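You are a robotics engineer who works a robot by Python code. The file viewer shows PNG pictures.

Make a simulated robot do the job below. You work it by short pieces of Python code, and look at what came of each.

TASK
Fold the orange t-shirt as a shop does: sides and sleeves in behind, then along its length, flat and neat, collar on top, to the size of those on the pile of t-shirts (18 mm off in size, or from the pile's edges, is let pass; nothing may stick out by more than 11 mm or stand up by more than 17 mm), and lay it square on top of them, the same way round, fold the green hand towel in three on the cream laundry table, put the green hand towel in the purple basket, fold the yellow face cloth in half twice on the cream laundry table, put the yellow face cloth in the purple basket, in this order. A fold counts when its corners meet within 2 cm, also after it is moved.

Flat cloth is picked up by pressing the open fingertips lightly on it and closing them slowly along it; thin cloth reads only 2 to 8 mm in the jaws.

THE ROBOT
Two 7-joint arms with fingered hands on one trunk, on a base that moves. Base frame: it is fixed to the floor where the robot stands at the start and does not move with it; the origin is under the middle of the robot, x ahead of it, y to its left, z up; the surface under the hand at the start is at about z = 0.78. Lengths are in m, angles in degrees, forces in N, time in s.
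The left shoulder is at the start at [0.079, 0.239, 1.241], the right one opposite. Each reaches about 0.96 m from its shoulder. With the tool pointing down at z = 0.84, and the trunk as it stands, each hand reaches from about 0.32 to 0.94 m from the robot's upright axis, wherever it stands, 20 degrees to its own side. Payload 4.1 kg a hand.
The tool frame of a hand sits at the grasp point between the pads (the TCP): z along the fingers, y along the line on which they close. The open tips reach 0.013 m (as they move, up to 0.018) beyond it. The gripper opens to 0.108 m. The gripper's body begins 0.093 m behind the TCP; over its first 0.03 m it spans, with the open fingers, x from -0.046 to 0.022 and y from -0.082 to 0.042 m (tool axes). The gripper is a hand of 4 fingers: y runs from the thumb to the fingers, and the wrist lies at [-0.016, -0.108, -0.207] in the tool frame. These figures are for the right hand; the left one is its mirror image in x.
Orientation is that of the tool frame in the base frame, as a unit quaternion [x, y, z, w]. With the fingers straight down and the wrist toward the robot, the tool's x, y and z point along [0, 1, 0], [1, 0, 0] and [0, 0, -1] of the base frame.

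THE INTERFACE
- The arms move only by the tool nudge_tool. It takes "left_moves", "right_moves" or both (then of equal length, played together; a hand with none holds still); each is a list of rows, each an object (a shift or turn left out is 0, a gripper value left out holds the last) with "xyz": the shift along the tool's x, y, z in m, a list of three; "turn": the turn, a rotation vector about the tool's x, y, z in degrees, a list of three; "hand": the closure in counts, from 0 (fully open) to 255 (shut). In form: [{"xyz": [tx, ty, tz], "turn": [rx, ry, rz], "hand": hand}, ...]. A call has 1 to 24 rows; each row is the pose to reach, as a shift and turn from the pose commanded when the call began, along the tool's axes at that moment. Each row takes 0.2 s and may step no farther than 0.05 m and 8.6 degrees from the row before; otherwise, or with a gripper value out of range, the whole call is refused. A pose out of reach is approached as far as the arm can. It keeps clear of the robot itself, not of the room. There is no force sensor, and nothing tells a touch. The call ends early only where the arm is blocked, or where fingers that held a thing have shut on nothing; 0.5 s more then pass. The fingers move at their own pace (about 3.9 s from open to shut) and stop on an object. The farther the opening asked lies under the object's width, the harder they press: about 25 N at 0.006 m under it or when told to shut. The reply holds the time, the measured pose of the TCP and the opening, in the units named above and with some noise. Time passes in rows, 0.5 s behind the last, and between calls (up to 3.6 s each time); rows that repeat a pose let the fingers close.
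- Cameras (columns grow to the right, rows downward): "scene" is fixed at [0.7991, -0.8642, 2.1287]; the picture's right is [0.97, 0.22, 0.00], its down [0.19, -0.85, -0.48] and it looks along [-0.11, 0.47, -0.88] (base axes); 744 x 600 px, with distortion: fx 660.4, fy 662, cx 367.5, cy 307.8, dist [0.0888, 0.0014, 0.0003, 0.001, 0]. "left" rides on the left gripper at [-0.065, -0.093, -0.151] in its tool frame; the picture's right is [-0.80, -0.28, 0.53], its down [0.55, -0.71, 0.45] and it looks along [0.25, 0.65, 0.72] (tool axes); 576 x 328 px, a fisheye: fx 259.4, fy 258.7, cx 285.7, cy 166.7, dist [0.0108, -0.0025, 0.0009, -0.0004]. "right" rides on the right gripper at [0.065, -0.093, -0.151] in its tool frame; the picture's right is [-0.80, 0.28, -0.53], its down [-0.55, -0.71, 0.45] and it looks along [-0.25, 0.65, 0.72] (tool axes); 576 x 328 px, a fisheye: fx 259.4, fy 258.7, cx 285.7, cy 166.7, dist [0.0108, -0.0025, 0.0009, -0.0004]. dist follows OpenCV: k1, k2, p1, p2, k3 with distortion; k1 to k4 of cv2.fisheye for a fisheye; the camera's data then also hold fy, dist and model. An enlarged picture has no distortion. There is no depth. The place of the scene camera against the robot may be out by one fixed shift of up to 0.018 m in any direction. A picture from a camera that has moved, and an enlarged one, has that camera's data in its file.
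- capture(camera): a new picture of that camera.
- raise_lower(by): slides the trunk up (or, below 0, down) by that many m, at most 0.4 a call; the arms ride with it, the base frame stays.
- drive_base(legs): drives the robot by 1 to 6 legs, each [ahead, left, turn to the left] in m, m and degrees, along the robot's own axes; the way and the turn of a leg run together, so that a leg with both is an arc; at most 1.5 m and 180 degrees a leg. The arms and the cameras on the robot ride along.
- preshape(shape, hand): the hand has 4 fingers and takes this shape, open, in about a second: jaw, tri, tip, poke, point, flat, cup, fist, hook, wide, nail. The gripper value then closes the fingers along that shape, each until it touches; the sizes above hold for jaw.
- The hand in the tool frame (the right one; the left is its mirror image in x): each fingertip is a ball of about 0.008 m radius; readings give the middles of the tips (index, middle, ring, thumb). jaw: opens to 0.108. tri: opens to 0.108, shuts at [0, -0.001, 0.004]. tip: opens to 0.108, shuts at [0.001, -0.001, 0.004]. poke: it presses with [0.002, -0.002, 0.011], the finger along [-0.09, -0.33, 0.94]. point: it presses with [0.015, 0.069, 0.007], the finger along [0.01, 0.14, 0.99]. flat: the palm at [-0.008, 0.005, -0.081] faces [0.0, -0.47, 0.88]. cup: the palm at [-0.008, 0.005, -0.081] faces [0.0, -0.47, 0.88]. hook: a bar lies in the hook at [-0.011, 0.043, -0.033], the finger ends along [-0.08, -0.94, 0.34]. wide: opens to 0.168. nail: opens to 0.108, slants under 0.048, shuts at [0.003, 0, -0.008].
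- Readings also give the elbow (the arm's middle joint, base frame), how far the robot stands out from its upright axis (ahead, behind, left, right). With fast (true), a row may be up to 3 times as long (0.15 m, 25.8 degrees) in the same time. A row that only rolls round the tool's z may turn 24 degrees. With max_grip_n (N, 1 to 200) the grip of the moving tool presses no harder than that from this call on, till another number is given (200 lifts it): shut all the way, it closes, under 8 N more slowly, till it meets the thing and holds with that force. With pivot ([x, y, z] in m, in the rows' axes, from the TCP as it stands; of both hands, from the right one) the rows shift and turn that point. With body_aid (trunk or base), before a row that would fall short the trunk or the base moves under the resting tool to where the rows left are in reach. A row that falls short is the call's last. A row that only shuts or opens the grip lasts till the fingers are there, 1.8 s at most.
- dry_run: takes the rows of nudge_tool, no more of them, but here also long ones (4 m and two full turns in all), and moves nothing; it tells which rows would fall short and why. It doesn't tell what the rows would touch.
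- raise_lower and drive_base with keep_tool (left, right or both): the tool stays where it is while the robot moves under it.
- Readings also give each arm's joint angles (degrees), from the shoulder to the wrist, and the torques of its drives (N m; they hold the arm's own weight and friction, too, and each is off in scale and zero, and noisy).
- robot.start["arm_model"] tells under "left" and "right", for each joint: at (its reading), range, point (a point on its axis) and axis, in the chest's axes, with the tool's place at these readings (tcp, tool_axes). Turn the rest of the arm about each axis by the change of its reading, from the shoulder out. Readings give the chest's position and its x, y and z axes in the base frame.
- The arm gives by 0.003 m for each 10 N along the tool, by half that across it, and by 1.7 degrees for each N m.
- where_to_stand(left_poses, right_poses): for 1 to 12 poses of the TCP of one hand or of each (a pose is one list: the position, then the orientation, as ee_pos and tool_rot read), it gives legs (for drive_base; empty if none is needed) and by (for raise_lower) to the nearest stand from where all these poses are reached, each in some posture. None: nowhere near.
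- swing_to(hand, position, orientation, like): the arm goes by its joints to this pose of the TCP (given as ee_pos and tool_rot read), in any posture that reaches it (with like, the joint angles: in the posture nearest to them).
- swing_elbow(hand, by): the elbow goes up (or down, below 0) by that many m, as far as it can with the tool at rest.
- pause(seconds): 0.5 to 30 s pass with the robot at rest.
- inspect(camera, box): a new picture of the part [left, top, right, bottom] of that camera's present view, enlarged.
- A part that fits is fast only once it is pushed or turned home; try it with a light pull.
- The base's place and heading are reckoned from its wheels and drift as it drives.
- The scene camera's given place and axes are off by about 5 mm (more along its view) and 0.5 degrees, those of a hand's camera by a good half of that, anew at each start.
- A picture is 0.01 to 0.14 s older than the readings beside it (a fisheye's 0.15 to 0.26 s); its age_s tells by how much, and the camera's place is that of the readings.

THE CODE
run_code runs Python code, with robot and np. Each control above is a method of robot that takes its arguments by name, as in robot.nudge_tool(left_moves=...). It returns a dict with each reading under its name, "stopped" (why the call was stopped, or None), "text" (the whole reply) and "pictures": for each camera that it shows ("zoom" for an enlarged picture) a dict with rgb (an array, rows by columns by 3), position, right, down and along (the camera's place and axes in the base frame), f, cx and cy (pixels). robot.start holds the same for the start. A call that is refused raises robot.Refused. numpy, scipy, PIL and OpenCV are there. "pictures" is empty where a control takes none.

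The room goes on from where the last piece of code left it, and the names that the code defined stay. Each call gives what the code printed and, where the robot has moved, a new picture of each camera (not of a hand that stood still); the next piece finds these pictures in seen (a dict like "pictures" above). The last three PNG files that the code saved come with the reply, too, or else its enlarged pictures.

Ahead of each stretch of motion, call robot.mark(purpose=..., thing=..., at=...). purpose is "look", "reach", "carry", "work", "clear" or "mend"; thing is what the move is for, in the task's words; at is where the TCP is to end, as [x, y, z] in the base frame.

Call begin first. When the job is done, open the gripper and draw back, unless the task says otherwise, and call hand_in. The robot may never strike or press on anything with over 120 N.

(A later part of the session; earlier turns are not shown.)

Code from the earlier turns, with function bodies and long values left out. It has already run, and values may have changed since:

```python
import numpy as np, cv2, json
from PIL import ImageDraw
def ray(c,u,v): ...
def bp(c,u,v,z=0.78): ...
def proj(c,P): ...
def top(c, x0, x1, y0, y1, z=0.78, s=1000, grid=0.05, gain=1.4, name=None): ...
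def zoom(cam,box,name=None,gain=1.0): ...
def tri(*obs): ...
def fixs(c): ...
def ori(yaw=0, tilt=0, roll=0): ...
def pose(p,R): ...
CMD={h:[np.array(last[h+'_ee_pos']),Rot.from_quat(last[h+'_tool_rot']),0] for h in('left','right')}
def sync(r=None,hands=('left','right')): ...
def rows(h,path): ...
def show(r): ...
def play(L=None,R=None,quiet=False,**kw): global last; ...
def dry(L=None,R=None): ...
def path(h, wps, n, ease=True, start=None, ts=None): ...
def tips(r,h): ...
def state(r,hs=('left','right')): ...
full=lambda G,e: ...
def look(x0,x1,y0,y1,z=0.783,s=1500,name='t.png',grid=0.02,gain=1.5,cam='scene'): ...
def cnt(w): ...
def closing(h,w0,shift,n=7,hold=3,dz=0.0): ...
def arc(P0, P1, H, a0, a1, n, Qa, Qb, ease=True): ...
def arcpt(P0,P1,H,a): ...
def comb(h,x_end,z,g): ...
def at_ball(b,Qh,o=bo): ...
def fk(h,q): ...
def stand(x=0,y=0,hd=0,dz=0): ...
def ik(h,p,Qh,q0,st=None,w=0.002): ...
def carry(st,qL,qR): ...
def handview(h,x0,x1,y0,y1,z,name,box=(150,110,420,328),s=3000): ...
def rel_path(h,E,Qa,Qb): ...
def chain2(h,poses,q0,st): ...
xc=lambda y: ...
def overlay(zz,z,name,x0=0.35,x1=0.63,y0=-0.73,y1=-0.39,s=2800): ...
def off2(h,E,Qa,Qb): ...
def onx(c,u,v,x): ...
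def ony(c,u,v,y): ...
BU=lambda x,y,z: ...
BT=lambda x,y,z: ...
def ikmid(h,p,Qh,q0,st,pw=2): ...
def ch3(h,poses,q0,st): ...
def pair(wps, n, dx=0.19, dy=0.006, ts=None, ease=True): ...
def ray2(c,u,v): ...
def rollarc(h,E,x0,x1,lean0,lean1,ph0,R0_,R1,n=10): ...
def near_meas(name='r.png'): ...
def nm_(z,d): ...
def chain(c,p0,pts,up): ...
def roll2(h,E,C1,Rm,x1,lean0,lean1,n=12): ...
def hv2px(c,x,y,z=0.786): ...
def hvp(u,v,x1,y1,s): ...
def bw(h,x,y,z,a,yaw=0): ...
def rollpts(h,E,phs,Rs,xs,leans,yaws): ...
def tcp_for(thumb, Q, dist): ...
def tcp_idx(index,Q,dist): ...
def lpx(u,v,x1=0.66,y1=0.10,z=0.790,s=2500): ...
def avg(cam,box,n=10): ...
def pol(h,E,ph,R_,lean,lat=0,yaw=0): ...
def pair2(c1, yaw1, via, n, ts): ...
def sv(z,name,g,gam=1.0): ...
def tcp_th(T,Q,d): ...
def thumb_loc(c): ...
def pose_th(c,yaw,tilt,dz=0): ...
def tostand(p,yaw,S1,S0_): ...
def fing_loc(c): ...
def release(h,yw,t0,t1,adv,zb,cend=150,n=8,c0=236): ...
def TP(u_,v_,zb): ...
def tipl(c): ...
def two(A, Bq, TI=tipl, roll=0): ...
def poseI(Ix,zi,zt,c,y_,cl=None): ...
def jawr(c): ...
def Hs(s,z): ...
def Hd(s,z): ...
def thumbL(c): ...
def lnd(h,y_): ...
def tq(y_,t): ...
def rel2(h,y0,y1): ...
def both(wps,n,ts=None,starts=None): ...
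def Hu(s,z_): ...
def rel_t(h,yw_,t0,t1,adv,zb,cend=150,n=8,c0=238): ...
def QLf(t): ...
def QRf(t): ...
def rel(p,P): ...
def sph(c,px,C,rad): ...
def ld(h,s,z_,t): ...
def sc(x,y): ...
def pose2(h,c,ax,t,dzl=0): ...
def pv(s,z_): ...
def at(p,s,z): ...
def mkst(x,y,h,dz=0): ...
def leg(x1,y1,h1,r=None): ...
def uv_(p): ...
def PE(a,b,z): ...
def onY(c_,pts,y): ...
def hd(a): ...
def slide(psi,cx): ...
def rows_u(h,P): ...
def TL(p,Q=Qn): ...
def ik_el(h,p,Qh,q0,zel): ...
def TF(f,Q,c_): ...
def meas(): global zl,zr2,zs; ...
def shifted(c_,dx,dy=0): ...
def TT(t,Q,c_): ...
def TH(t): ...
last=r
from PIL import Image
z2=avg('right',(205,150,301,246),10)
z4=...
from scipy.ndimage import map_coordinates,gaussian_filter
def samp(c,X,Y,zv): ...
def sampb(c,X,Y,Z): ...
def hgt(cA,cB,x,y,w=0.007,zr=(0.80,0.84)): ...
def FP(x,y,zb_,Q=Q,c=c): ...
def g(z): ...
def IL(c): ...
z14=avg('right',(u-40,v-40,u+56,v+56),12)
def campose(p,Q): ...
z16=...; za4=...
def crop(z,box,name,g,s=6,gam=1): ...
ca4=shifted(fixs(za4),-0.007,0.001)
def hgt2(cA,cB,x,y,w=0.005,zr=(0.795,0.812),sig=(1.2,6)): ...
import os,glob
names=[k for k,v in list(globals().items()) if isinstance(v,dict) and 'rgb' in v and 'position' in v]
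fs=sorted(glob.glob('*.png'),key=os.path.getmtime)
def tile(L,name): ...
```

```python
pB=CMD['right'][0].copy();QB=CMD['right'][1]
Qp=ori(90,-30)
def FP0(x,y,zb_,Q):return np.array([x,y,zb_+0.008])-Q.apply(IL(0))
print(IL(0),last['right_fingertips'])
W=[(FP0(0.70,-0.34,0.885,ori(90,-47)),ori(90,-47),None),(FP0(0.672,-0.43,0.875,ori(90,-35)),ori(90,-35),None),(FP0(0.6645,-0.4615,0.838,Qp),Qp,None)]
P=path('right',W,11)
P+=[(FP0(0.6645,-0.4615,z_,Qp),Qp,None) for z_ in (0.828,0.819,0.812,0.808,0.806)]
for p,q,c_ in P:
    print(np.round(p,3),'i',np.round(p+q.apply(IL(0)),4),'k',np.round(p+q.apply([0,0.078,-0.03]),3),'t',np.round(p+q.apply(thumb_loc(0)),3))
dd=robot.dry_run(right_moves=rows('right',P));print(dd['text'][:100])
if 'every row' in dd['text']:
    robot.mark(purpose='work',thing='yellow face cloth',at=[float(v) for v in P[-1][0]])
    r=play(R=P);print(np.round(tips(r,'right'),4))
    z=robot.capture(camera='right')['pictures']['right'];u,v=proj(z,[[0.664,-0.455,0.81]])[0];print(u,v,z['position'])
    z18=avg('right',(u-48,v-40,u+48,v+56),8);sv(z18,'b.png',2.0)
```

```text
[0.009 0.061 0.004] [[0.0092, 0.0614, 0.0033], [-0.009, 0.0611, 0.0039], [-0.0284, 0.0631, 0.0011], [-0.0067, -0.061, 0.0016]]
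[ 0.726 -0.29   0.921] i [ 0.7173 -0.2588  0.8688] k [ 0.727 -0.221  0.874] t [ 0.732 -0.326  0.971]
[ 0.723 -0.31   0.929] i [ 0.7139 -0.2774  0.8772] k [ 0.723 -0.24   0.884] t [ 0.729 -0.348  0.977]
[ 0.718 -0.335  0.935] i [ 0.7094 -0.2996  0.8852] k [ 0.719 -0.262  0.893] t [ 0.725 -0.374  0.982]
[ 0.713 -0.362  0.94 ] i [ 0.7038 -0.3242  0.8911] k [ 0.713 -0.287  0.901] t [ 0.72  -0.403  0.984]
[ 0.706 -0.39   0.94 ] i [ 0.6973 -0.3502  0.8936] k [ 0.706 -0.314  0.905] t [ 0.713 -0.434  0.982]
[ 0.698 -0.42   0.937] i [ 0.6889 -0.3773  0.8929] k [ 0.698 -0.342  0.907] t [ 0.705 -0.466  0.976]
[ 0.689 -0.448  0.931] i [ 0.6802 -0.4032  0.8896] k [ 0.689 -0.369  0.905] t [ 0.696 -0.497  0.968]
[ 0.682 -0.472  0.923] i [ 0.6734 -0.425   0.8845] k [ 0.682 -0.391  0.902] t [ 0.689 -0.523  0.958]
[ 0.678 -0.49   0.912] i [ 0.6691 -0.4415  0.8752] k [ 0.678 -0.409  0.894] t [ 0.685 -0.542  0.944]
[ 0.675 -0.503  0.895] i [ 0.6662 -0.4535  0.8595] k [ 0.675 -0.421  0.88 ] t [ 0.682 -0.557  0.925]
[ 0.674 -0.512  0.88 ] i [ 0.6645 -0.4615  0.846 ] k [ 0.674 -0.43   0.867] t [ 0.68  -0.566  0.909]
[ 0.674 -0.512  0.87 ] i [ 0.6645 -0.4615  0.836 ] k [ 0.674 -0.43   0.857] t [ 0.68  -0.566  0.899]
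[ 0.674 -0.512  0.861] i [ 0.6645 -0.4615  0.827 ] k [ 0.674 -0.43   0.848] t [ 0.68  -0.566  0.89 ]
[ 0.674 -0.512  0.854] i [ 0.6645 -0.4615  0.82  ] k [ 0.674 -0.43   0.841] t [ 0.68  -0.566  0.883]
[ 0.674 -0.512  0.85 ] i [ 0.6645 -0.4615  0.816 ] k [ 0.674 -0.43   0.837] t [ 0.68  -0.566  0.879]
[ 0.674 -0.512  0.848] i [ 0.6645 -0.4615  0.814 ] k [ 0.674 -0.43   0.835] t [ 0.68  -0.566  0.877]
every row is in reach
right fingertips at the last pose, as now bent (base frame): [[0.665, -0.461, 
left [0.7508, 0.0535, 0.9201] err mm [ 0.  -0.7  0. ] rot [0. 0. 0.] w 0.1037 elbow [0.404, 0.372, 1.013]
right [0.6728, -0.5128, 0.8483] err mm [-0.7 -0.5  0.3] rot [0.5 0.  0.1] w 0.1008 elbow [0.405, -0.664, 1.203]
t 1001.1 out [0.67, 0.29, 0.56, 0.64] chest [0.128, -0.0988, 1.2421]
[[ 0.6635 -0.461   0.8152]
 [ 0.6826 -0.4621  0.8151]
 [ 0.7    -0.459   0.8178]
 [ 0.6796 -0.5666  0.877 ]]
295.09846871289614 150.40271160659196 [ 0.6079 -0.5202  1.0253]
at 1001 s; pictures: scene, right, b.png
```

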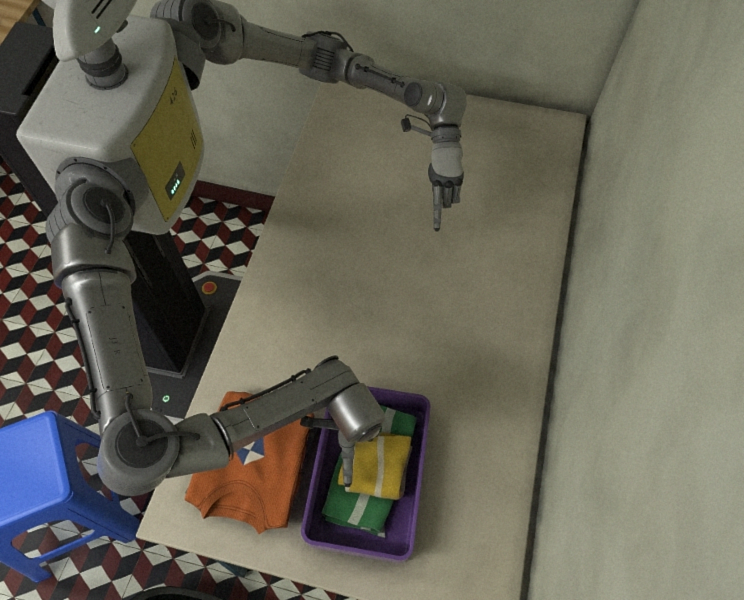

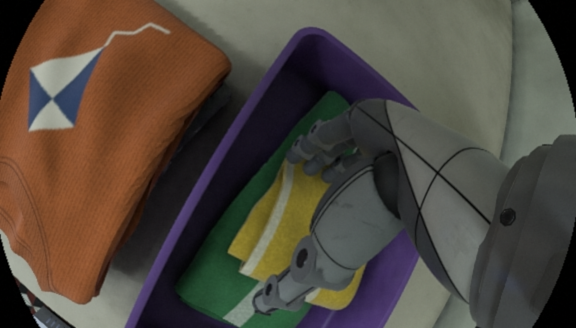

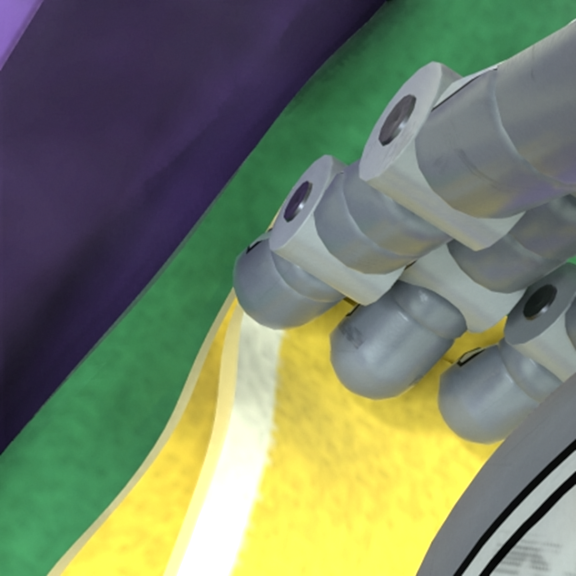

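```python
r=play(R=[(FP0(0.6645,-0.4615,0.803,Qp),Qp,None)]);print(np.round(tips(r,'right'),4))
r=robot.pause(seconds=4);last=r
P=[(FP0(0.6645,-0.4615,z_,Qp),Qp,None) for z_ in (0.810,0.821)]
W=[(FP0(0.665,-0.4605,0.842,Qp),Qp,None),(FP0(0.672,-0.43,0.875,ori(90,-35)),ori(90,-35),None),(FP0(0.70,-0.34,0.885,ori(90,-47)),ori(90,-47),None),(pB,QB,None)]
P+=path('right',W,11,start=[P[-1][0],Qp,0])
dd=robot.dry_run(right_moves=rows('right',P));print(dd['text'][:100])
robot.mark(purpose='clear',thing='yellow face cloth',at=[float(v) for v in pB])
r=play(R=P)
z=robot.capture(camera='right')['pictures']['right'];uv=proj(z,[[0.664,-0.447,0.815],[0.78,-0.44,0.81]])
u,v=uv[0];z19=avg('right',(u-36,v-48,u+60,v+48),14);sv(z19,'b.png',1.8)
crop(z19,(205,220,365,335),'c.png',1.7,gam=0.7)
za5=avg('scene',(315,395,435,545),8);sv(za5,'a.png',1.5)
```

```text
left [0.7507, 0.0536, 0.9202] err mm [-0.1 -0.6  0.1] rot [ 0.  -0.1  0.1] w 0.1037 elbow [0.404, 0.372, 1.013]
right [0.673, -0.5125, 0.8468] err mm [-0.5 -0.2  1.8] rot [0.6 0.1 0.2] w 0.1014 elbow [0.405, -0.663, 1.202]
t 1002.0 out [0.67, 0.29, 0.56, 0.64] chest [0.1276, -0.0987, 1.2421]
[[ 0.6648 -0.4627  0.8144]
 [ 0.683  -0.4624  0.8122]
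 [ 0.7005 -0.4583  0.8158]
 [ 0.6799 -0.5664  0.8754]]
every row is in reach
right fingertips at the last pose, as now bent (base frame): [[0.72, -0.247, 0
left [0.751, 0.0547, 0.9199] err mm [ 0.2  0.5 -0.2] rot [0. 0. 0.] w 0.1037 elbow [0.404, 0.373, 1.013]
right [0.7285, -0.2753, 0.9151] err mm [ 0.5 -0.3  0.1] rot [ 0.1  0.  -0.2] w 0.103 elbow [0.573, -0.454, 1.191]
t 1009.2 out [0.67, 0.29, 0.56, 0.42] chest [0.1294, -0.0973, 1.2417]
at 1009 s; pictures: scene, right, b.png, c.png, a.png
```

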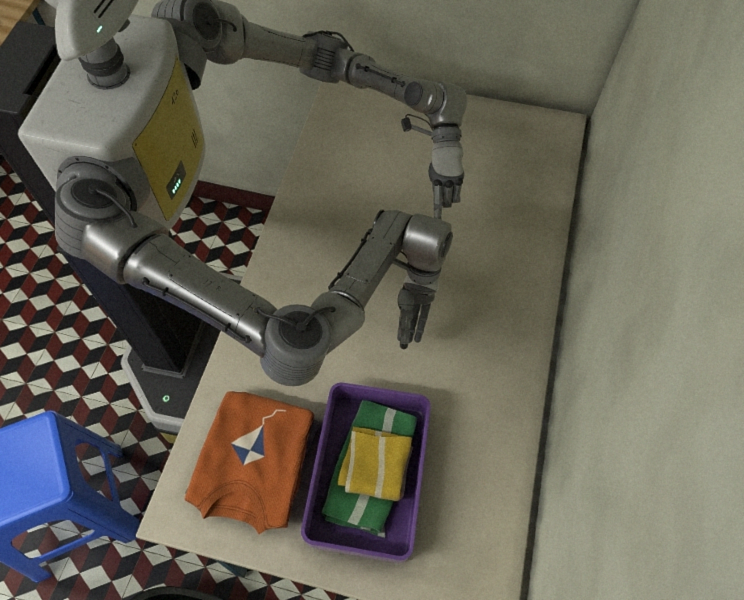

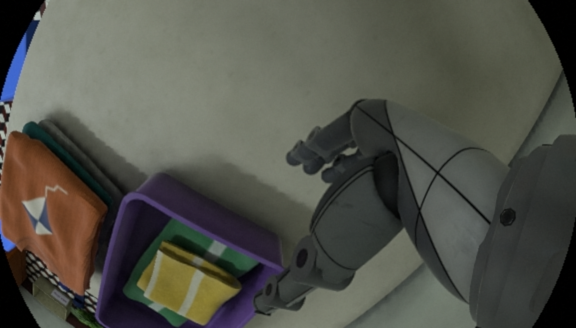

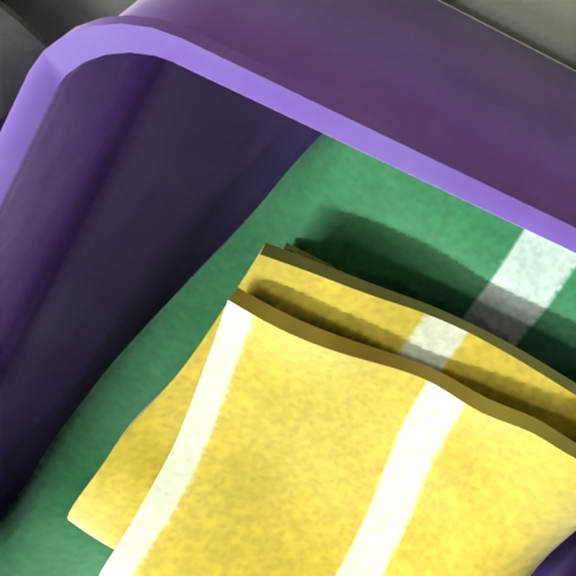

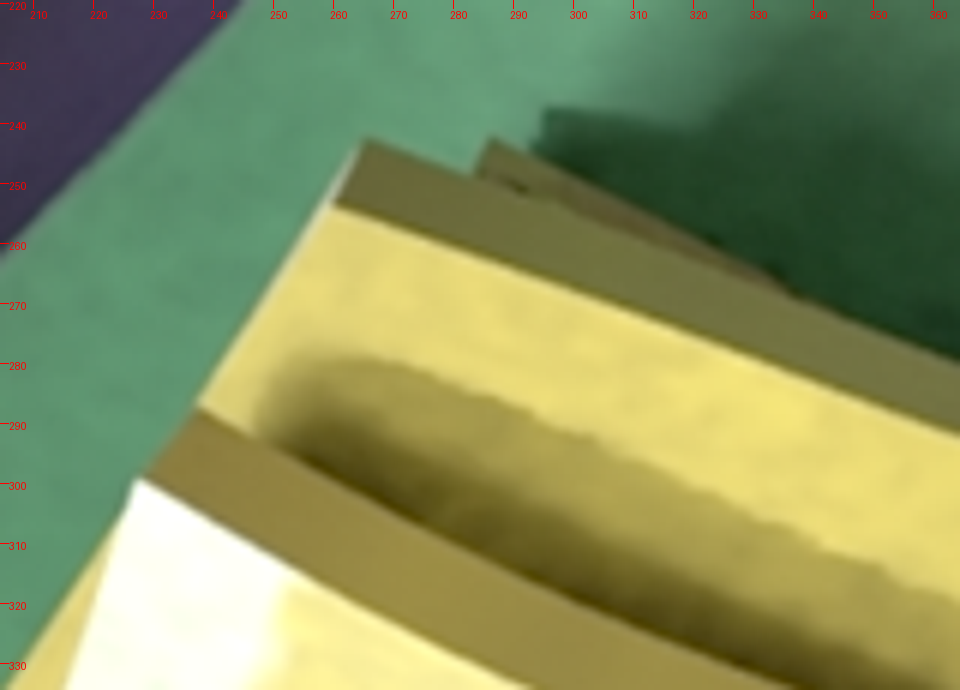

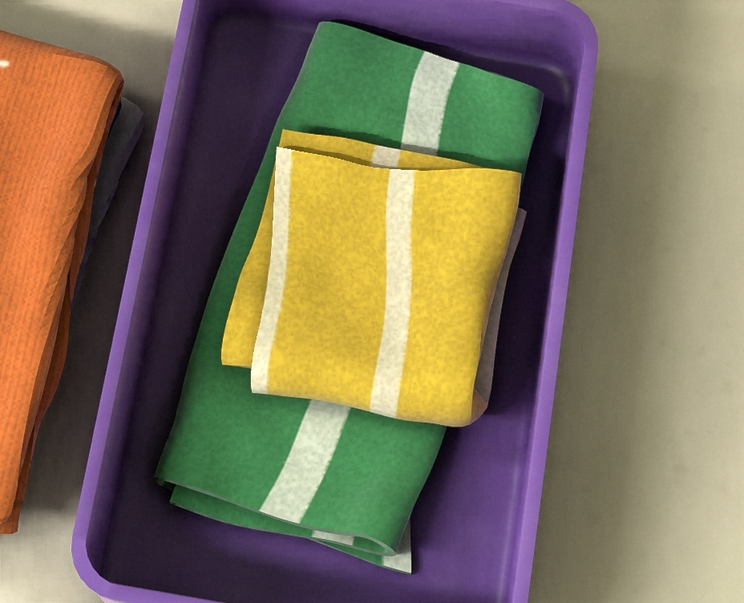

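```python
zs6=avg('scene',(345,418,385,450),12);sv(zs6,'a.png',1.5)
crop(za4,(255,120,315,170),'b.png',1.5,s=12);crop(za5,(255,120,315,170),'c.png',1.5,s=12)
```

```text
at 1009 s; pictures: a.png, b.png, c.png
```

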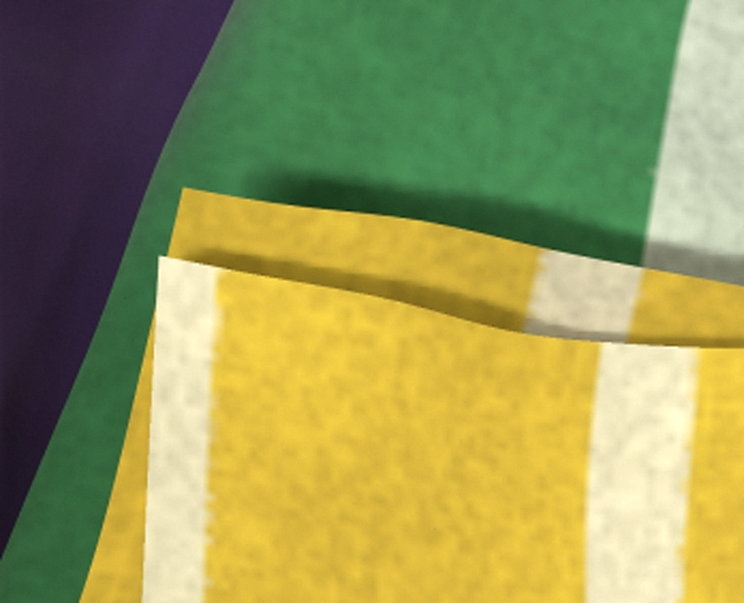

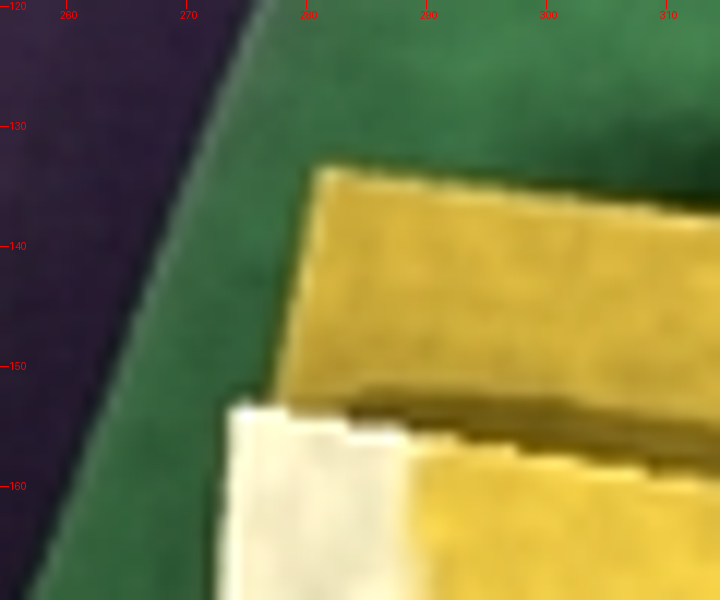

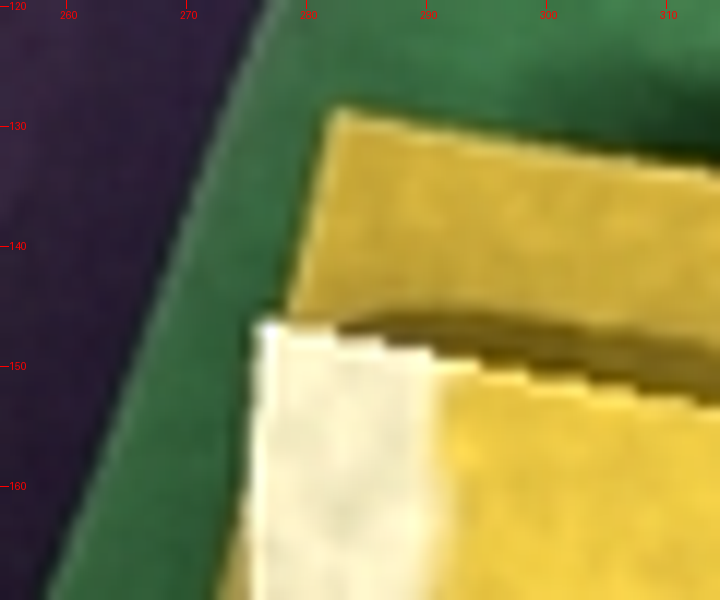

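```python
ca5=shifted(fixs(za5),-0.007,0.001)
A={'t2':tri((ca4,280.6,133),(z16,255.5,257.5))[0],'b2':tri((ca4,273.4,152.7),(z16,220.3,304.8))[0]}
B={'t2':tri((ca5,282,128),(z19,259.7,253.7))[0],'b2':tri((ca5,275.7,146),(z19,227,299))[0]}
print(A,B)
for k in A:print(k,np.round(1000*(B[k]-A[k]),1))
print('low',np.round(bp(z16,283.3,240.3,0.8028),4),np.round(bp(z19,286.5,242.3,0.8028),4))
print('rim',np.round(bp(z16,62,76,0.854),4),np.round(bp(z19,63,77,0.854),4))
print('shadow',np.round(bp(z16,290.5,235.5,0.8015),4),np.round(bp(z19,295,237.3,0.8015),4))
```

```text
{'t2': array([ 0.6606, -0.4449,  0.8198]), 'b2': array([ 0.6599, -0.4577,  0.8262])} {'t2': array([ 0.6607, -0.442 ,  0.8191]), 'b2': array([ 0.6603, -0.4539,  0.8255])}
t2 [ 0.1  2.9 -0.7]
b2 [ 0.3  3.9 -0.8]
low [ 0.6648 -0.4516  0.8028] [ 0.6655 -0.4497  0.8028]
rim [ 0.6068 -0.3904  0.854 ] [ 0.6071 -0.3894  0.854 ]
shadow [ 0.6658 -0.4501  0.8015] [ 0.6668 -0.448   0.8015]
at 1009 s; pictures: none, as the robot has not moved
```

```python
def reg(cA,cB,x0,x1,y0,y1,zv,rng=0.004,sig=(0.8,8),step=0.0003):
    X,Y=np.meshgrid(np.arange(x0,x1,step),np.arange(y0,y1,step))
    A,_=sampb(cA,X,Y,zv);a=gaussian_filter(A,sig[0])-gaussian_filter(A,sig[1]);best=(-1,0,0)
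    for dx in np.arange(-rng,rng+1e-6,0.0002):
        for dy in np.arange(-rng,rng+1e-6,0.0002):
            B_,_=sampb(cB,X+dx,Y+dy,zv);b=gaussian_filter(B_,sig[0])-gaussian_filter(B_,sig[1])
            k=np.corrcoef(a.ravel(),b.ravel())[0,1]
            if k>best[0]:best=(round(k,3),round(dx*1000,1),round(dy*1000,1))
    return [float(v) for v in best]
print('rim hand',reg(z16,z19,0.605,0.64,-0.39,-0.362,0.854))
print('towel hand a',reg(z16,z19,0.660,0.682,-0.432,-0.412,0.805))
print('towel hand b',reg(z16,z19,0.685,0.715,-0.425,-0.408,0.803))
print('towel scene a',reg(ca4,ca5,0.660,0.682,-0.432,-0.412,0.805,sig=(1.5,10)))
print('towel scene end',reg(ca4,ca5,0.665,0.70,-0.40,-0.37,0.805,sig=(1.5,10)))
print('rim scene',reg(ca4,ca5,0.78,0.83,-0.40,-0.36,0.854,sig=(1.5,10),step=0.0005))
print('b2 hand',reg(z16,z19,0.657,0.685,-0.48,-0.457,0.825,rng=0.006))
print('b2 scene',reg(ca4,ca5,0.657,0.685,-0.48,-0.455,0.825,rng=0.006))
```

```text
rim hand [0.988, 0.6, 0.6]
towel hand a [0.901, 0.6, 2.4]
towel hand b [0.996, 1.0, 1.0]
towel scene a [0.855, 0.8, 0.6]
towel scene end [0.995, 0.8, 0.4]
rim scene [0.995, 0.0, 0.0]
b2 hand [0.935, 0.2, 4.4]
b2 scene [0.913, 0.2, 3.4]
at 1009 s; pictures: none, as the robot has not moved
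```

```python
z=robot.capture(camera='right')['pictures']['right'];u,v=proj(z,[[0.755,-0.46,0.83]])[0]
z20=avg('right',(u-48,min(v-48,232),u+48,min(v+48,328)),14);sv(z20,'b.png',1.6)
zs7=avg('scene',(378,424,422,468),16);sv(zs7,'a.png',1.5)
cs7=shifted(fixs(zs7),-0.0068,0.0008)
for y in (-0.458,-0.470,-0.485):
    print(y,[(x,hgt2(cs7,z20,x,y,w=0.006,zr=(0.815,0.85),sig=(2,8))) for x in (0.73,0.745,0.757,0.768)])
```

```text
-0.458 [(0.73, [0.9679, 0.8245, 0.2, 0.15]), (0.745, [0.862, 0.826, 0.2, 0.15]), (0.757, [0.8713, 0.8295, 0.4, 0.15]), (0.768, [0.8732, 0.8315, 0.0, 0.15])]
-0.47 [(0.73, [0.9829, 0.823, 0.2, 0.15]), (0.745, [0.9176, 0.825, 0.2, 0.0]), (0.757, [0.9249, 0.828, 0.4, 0.0]), (0.768, [0.8305, 0.8305, 0.0, 0.15])]
-0.485 [(0.73, [0.9699, 0.822, 0.2, 0.0]), (0.745, [0.9489, 0.8245, 0.2, 0.0]), (0.757, [0.9318, 0.8275, 0.4, 0.0]), (0.768, [0.9339, 0.8295, 0.0, 0.0])]
at 1009 s; pictures: b.png, a.png
```

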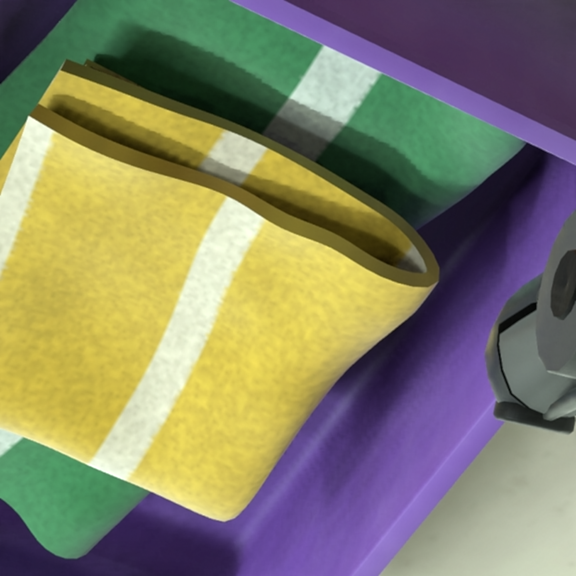

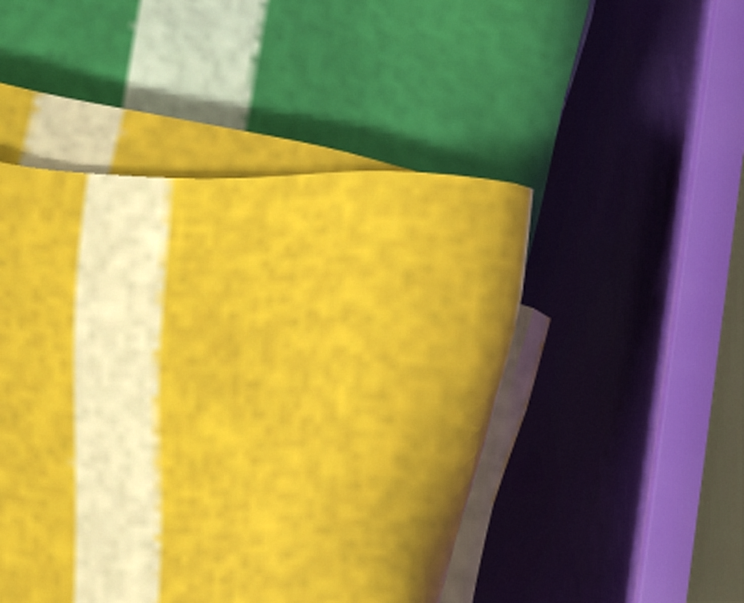

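```python
zs8=avg('scene',(345,412,405,460),16);cs8=shifted(fixs(zs8),-0.0068,0.0008)
u,v=proj(z,[[0.705,-0.45,0.815]])[0];z21=avg('right',(u-48,v-52,u+48,v+44),16)
def hgt3(cA,cB,x,y,wx,wy,zr):
    X,Y=np.meshgrid(np.arange(x-wx,x+wx,0.0003),np.arange(y-wy,y+wy,0.0003));best=(-1,0,0,0)
    for sx in (-0.2,0,0.2):
     for sl in (-0.15,0,0.15):
      for zv in np.arange(zr[0],zr[1],0.0003):
        Z=zv+sl*(Y-y)+sx*(X-x)
        A,o1=sampb(cA,X,Y,Z);B,o2=sampb(cB,X,Y,Z)
        if not(o1 and o2):continue
        a=gaussian_filter(A,1.5)-gaussian_filter(A,7);b=gaussian_filter(B,1.5)-gaussian_filter(B,7)
        k=np.corrcoef(a.ravel(),b.ravel())[0,1]
        if k>best[0]:best=(k,zv,sx,sl)
    return np.round(best,4).tolist()
for x in (0.675,0.687,0.70,0.712,0.725,0.74):
    print(x,'towel',hgt3(cs8,z21,x,-0.428,0.007,0.007,(0.79,0.81)),'t2',hgt3(cs8,z21,x,-0.4445,0.007,0.0025,(0.808,0.824)),'b2',hgt3(cs8,z21,x,-0.462,0.007,0.005,(0.816,0.83)))
for y in (-0.475,-0.49,-0.505):
    print(y,[(x,hgt3(cs8,z21,x,y,0.006,0.006,(0.816,0.832))[:2]) for x in (0.68,0.695,0.71)])
```

```text
0.675 towel [0.939, 0.8017, 0.0, 0.0] t2 [0.737, 0.8179, 0.0, 0.15] b2 [0.9519, 0.8244, 0.0, 0.15]
0.687 towel [0.5965, 0.802, 0.2, -0.15] t2 [0.8087, 0.8179, 0.0, 0.0] b2 [0.7123, 0.8244, 0.0, 0.15]
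0.7 towel [0.7681, 0.8092, 0.0, -0.15] t2 [0.7501, 0.817, -0.2, 0.15] b2 [0.6802, 0.8232, 0.0, 0.15]
0.712 towel [0.729, 0.8086, 0.0, -0.15] t2 [0.8989, 0.8164, -0.2, -0.15] b2 [0.8967, 0.8226, 0.0, 0.15]
0.725 towel [0.8141, 0.8029, -0.2, 0.0] t2 [0.945, 0.8167, 0.0, 0.0] b2 [0.9615, 0.8235, 0.0, 0.15]
0.74 towel [0.5625, 0.8029, 0.0, 0.15] t2 [0.815, 0.8104, 0.2, 0.15] b2 [0.8271, 0.8247, 0.2, 0.15]
-0.475 [(0.68, [0.9181, 0.8229]), (0.695, [0.8901, 0.822]), (0.71, [0.8649, 0.8217])]
-0.49 [(0.68, [0.9906, 0.8229]), (0.695, [0.8586, 0.8217]), (0.71, [0.9302, 0.8208])]
-0.505 [(0.68, [0.8884, 0.8259]), (0.695, [-1, 0]), (0.71, [-1, 0])]
at 1009 s; pictures: 3387_zoom.png, 3388_zoom.png, 3389_zoom.png
```

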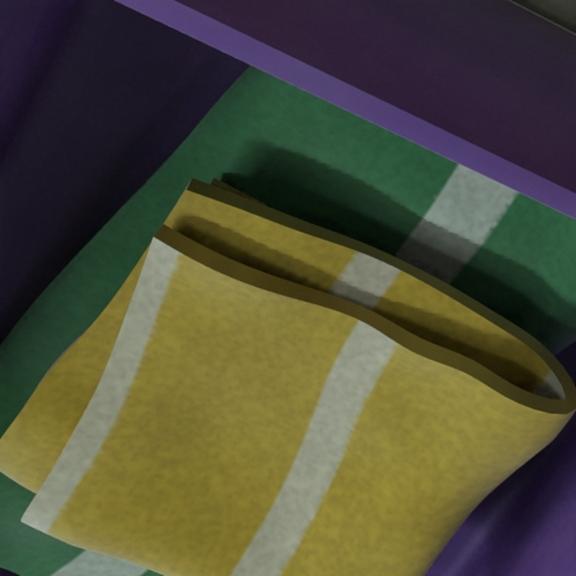

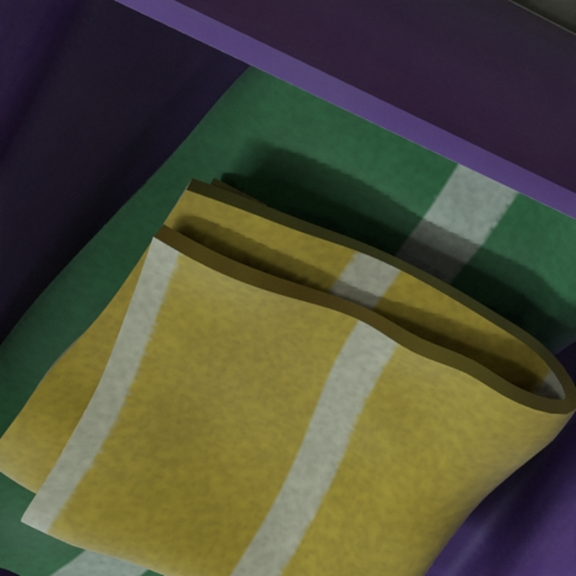

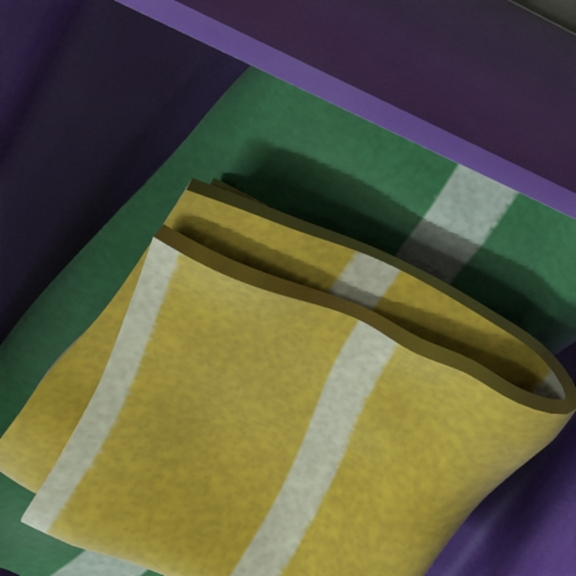

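```python
W=[(FP0(0.724,-0.34,0.885,ori(90,-47)),ori(90,-47),None),(FP0(0.727,-0.43,0.875,ori(90,-35)),ori(90,-35),None),(FP0(0.727,-0.466,0.843,Qp),Qp,None)]
P=path('right',W,10)
P+=[(FP0(0.727,-0.466,z_,Qp),Qp,None) for z_ in (0.832,0.825,0.8215)]
P+=[(FP0(0.727+dx,-0.466-dx/6,0.8215,Qp),Qp,None) for dx in (0.003,0.006)]
dd=robot.dry_run(right_moves=rows('right',P));print(dd['text'][:100])
zA=avg('scene',(325,395,430,540),6)
if 'every row' in dd['text']:
    robot.mark(purpose='work',thing='yellow face cloth',at=[float(v) for v in P[-1][0]])
    r=play(R=P);print(np.round(tips(r,'right'),4))
    zB=avg('scene',(325,395,430,540),6)
    a_=np.clip(zA['rgb']*1.5,0,255);b_=np.clip(zB['rgb']*1.5,0,255)
    Image.fromarray(np.hstack([a_[:,130:620],b_[:,130:620]]).astype(np.uint8)).save('a.png')
    Image.fromarray((0.5*a_+0.5*b_).astype(np.uint8)).save('c.png')
    z22=avg('right',(165,100,375,300),6);sv(z22,'b.png',1.7)
```

```text
every row is in reach
right fingertips at the last pose, as now bent (base frame): [[0.734, -0.468, 
left [0.751, 0.0534, 0.9201] err mm [ 0.2 -0.8  0. ] rot [0.1 0.  0.1] w 0.1037 elbow [0.404, 0.373, 1.013]
right [0.742, -0.5189, 0.8633] err mm [ 0.  -1.1 -0.2] rot [-0. -0.  0.] w 0.103 elbow [0.447, -0.633, 1.195]
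t 1013.2 out [0.69, 0.29, 0.56, 0.61] chest [0.1289, -0.0991, 1.2413]
[[ 0.7341 -0.469   0.8296]
 [ 0.7514 -0.467   0.8292]
 [ 0.7694 -0.4651  0.8325]
 [ 0.7487 -0.5725  0.8924]]
at 1013 s; pictures: scene, right, a.png, c.png, b.png
```

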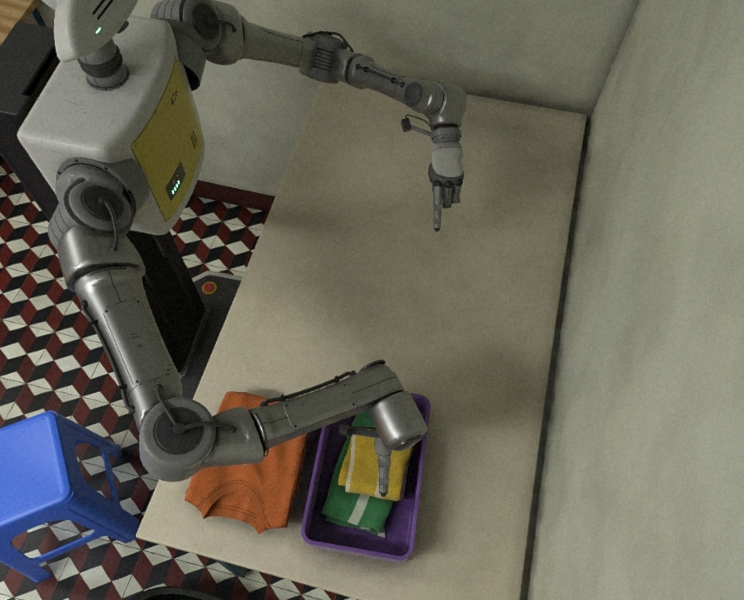

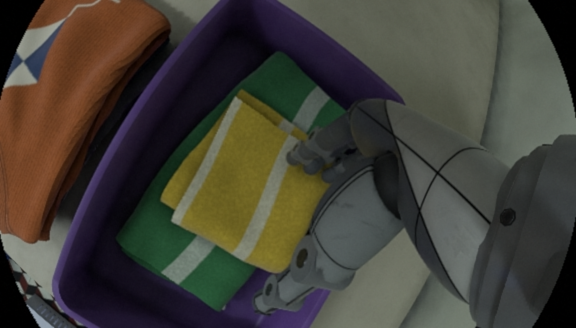

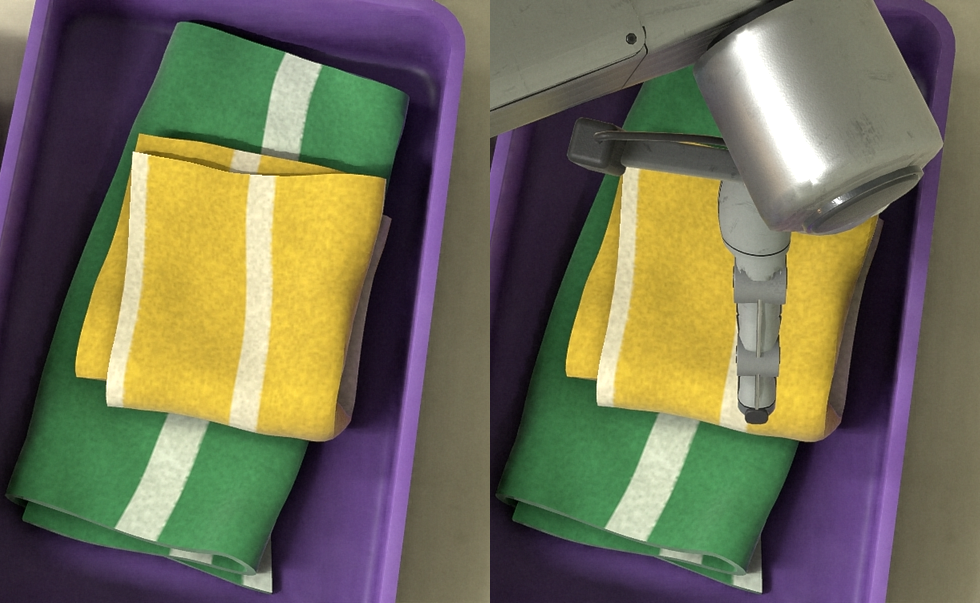

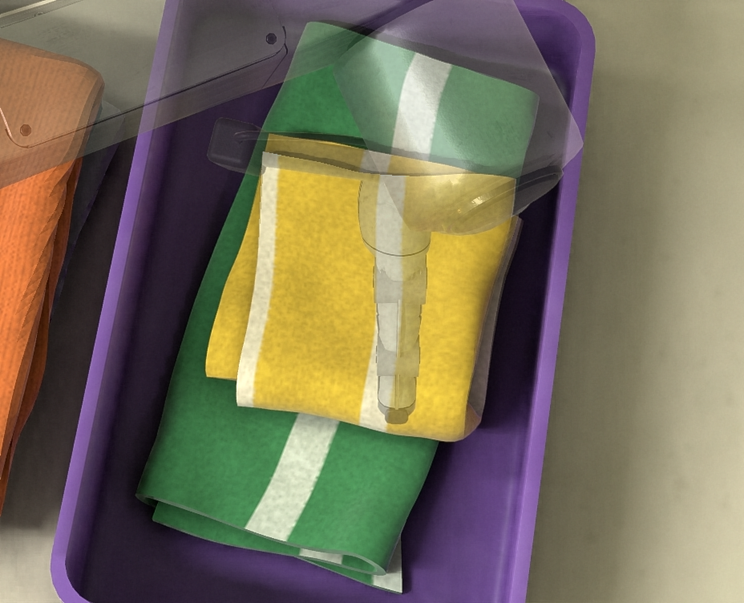

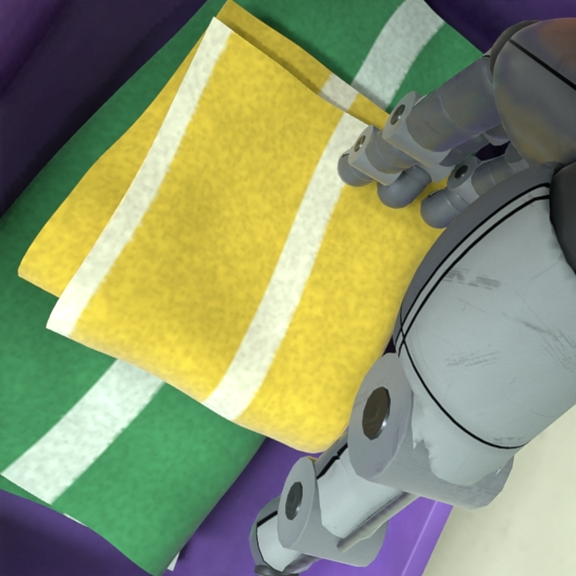

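```python
cA=shifted(fixs(zA),-0.0068,0.0008);cB=shifted(fixs(zB),-0.0068,0.0008)
print('b2 edge',reg(cA,cB,0.655,0.675,-0.485,-0.468,0.823,rng=0.005))
print('b2 mid',reg(cA,cB,0.675,0.70,-0.495,-0.472,0.822,rng=0.005))
print('towel',reg(cA,cB,0.658,0.68,-0.425,-0.41,0.803,rng=0.003))
def corner(name='b.png'):
    z=robot.capture(camera='right')['pictures']['right'];u,v=proj(z,[[0.675,-0.455,0.82]])[0]
    zz=avg('right',(u-48,v-48,u+48,v+48),10);sv(zz,name,1.7);return zz
z23=corner()
print(z23['position'])
sv(avg('scene',(385,430,425,490),6),'a.png',1.6)
```

```text
b2 edge [0.976, 0.4, 0.8]
b2 mid [0.944, 0.4, 0.2]
towel [0.909, 0.0, -1.0]
[ 0.677  -0.5247  1.0406]
at 1013 s; pictures: b.png, a.png
```

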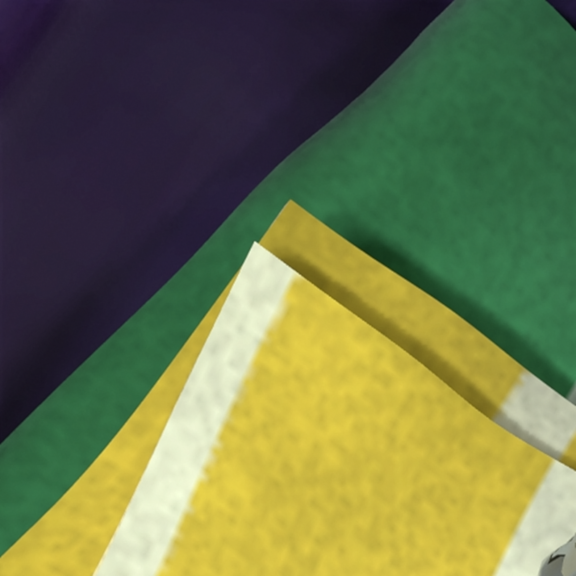

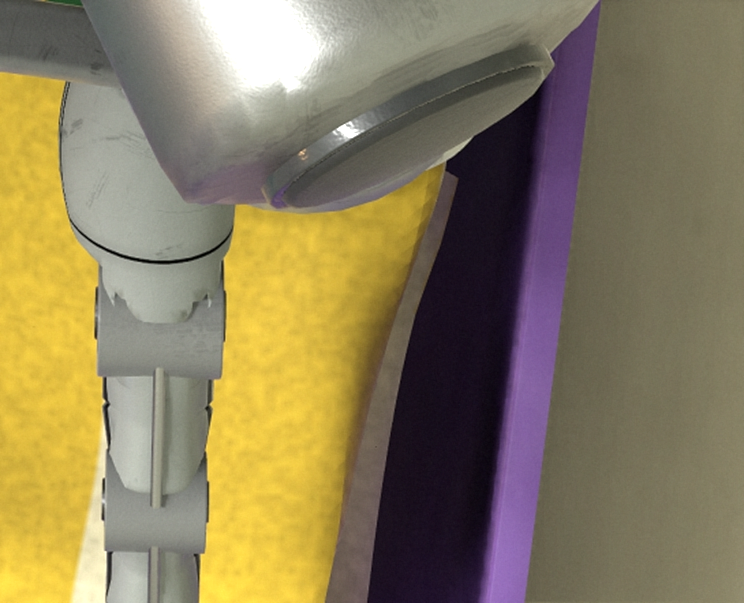

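```python
print('tube top',np.round(bp(cs7,531,188,0.8235),4),'bottom',np.round(bp(cs7,550,318,0.805),4))
print('z20 tube',np.round(tri((cs7,531,188),(z20,438,272))[0],4),np.round(tri((cs7,531,188),(z20,438,272))[1],4))
for uv_ in [(574,120),(578,60),(565,25),(540,12),(450,-2),(560,250)]:print('rim in',np.round(bp(ca5,*uv_,0.854),4))
for uv_ in [(300,142),(415,171),(200,120)]:print('t2 edge',np.round(bp(cs7,*uv_,0.8167),4))
for uv_ in [(300,174),(415,171),(480,178)]:print('b2 edge',np.round(bp(cs7,*uv_,0.83),4))
RL=np.array([-0.028,0.062,0.0])
for yw,tl in ((75,-12),(70,-10)):
    q=ori(yw,tl);p=np.array([0.779,-0.426,0.8235])-q.apply(RL)
    print(yw,np.round(p,3),[np.round(p+q.apply(v_),3).tolist() for v_ in ([0.009,0.061,0.004],[-0.01,0.062,0.004],[-0.007,-0.061,0.002],[-0.038,0.078,-0.03],[-0.051,0.04,-0.09])])
```

```text
tube top [ 0.7821 -0.44    0.8235] bottom [ 0.7885 -0.4528  0.805 ]
z20 tube [ 0.7819 -0.4411  0.8264] [0.0002 0.0002]
rim in [ 0.8023 -0.4176  0.854 ]
rim in [ 0.7986 -0.3866  0.854 ]
rim in [ 0.7889 -0.37    0.854 ]
rim in [ 0.7754 -0.366   0.854 ]
rim in [ 0.73   -0.3687  0.854 ]
rim in [ 0.8075 -0.4829  0.854 ]
t2 edge [ 0.7473 -0.4385  0.8167]
t2 edge [ 0.7648 -0.439   0.8167]
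t2 edge [ 0.7322 -0.4385  0.8167]
b2 edge [ 0.7487 -0.4476  0.83  ]
b2 edge [ 0.7651 -0.4434  0.83  ]
b2 edge [ 0.7745 -0.4423  0.83  ]
75 [ 0.736 -0.477  0.836] [[0.743, -0.418, 0.82], [0.761, -0.422, 0.82], [0.727, -0.537, 0.847], [0.794, -0.407, 0.85], [0.8, -0.435, 0.916]]
70 [ 0.732 -0.474  0.834] [[0.744, -0.415, 0.82], [0.762, -0.42, 0.82], [0.718, -0.533, 0.843], [0.796, -0.41, 0.85], [0.799, -0.44, 0.916]]
at 1013 s; pictures: none, as the robot has not moved
```

```python
Qn=ori(70,-14)
def RP(x,y,z_,q=Qn):return np.array([x,y,z_])-q.apply(RL)
r0=CMD['right'][0]+CMD['right'][1].apply(RL);print(r0)
W=[(RP(r0[0],r0[1]+0.002,r0[2]+0.014,ori(89,-29)),ori(89,-29),None),(RP(0.773,-0.442,0.854,ori(78,-20)),ori(78,-20),None),(RP(0.7745,-0.426,0.842),Qn,None),(RP(0.775,-0.425,0.826),Qn,None)]
P=path('right',W,8)
P+=[(RP(0.775+0.0004*i,-0.425-0.004*i,0.825),Qn,None) for i in (1,2,3,4,5)]
for p,q,_ in P:print([np.round(p+q.apply(v_),3).tolist() for v_ in (RL,[0.009,0.061,0.004],[-0.007,-0.061,0.002],[-0.038,0.078,-0.03])])
dd=robot.dry_run(right_moves=rows('right',P));print(dd['text'][:100])
if 'every row' in dd['text']:
    robot.mark(purpose='work',thing='yellow face cloth',at=[float(v) for v in P[-1][0]])
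    r=play(R=P);print(np.round(tips(r,'right'),4))
    zB=avg('scene',(325,395,430,540),6)
    a_=np.clip(zA['rgb']*1.5,0,255);b_=np.clip(zB['rgb']*1.5,0,255)
    Image.fromarray((0.5*a_+0.5*b_).astype(np.uint8)).save('c.png')
    z24=corner('b.png')
    z22=avg('right',(165,100,375,300),6);sv(z22,'a.png',1.7)
```

```text
[ 0.77   -0.4641  0.8325]
[[0.77, -0.463, 0.844], [0.733, -0.465, 0.841], [0.748, -0.571, 0.903], [0.78, -0.434, 0.863]]
[[0.771, -0.459, 0.848], [0.734, -0.46, 0.845], [0.744, -0.568, 0.903], [0.783, -0.432, 0.868]]
[[0.772, -0.452, 0.851], [0.735, -0.45, 0.848], [0.737, -0.561, 0.899], [0.785, -0.426, 0.872]]
[[0.773, -0.443, 0.854], [0.736, -0.438, 0.85], [0.729, -0.552, 0.895], [0.788, -0.42, 0.876]]
[[0.773, -0.434, 0.853], [0.737, -0.427, 0.849], [0.722, -0.543, 0.888], [0.789, -0.413, 0.876]]
[[0.773, -0.427, 0.847], [0.738, -0.418, 0.843], [0.716, -0.534, 0.877], [0.79, -0.408, 0.871]]
[[0.775, -0.426, 0.838], [0.739, -0.415, 0.835], [0.714, -0.531, 0.866], [0.792, -0.408, 0.863]]
[[0.775, -0.425, 0.826], [0.74, -0.414, 0.822], [0.714, -0.53, 0.854], [0.792, -0.407, 0.851]]
[[0.775, -0.429, 0.825], [0.74, -0.418, 0.821], [0.715, -0.534, 0.853], [0.793, -0.411, 0.85]]
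[[0.776, -0.433, 0.825], [0.74, -0.422, 0.821], [0.715, -0.538, 0.853], [0.793, -0.415, 0.85]]
[[0.776, -0.437, 0.825], [0.741, -0.426, 0.821], [0.715, -0.542, 0.853], [0.793, -0.419, 0.85]]
[[0.777, -0.441, 0.825], [0.741, -0.43, 0.821], [0.716, -0.546, 0.853], [0.794, -0.423, 0.85]]
[[0.777, -0.445, 0.825], [0.742, -0.434, 0.821], [0.716, -0.55, 0.853], [0.794, -0.427, 0.85]]
every row is in reach
right fingertips at the last pose, as now bent (base frame): [[0.742, -0.436, 
left [0.751, 0.0532, 0.9201] err mm [ 0.2 -1.   0. ] rot [0.1 0.  0.1] w 0.1037 elbow [0.404, 0.372, 1.013]
right [0.7304, -0.4924, 0.8396] err mm [ 0.3 -0.4 -0.4] rot [-0.1  0.1 -0.2] w 0.103 elbow [0.414, -0.653, 1.179]
t 1016.1 out [0.67, 0.29, 0.56, 0.62] chest [0.1288, -0.0992, 1.2421]
[[ 0.7427 -0.436   0.8209]
 [ 0.7597 -0.44    0.821 ]
 [ 0.7769 -0.4454  0.8246]
 [ 0.7161 -0.5506  0.8529]]
at 1016 s; pictures: scene, right, c.png, b.png, a.png
```

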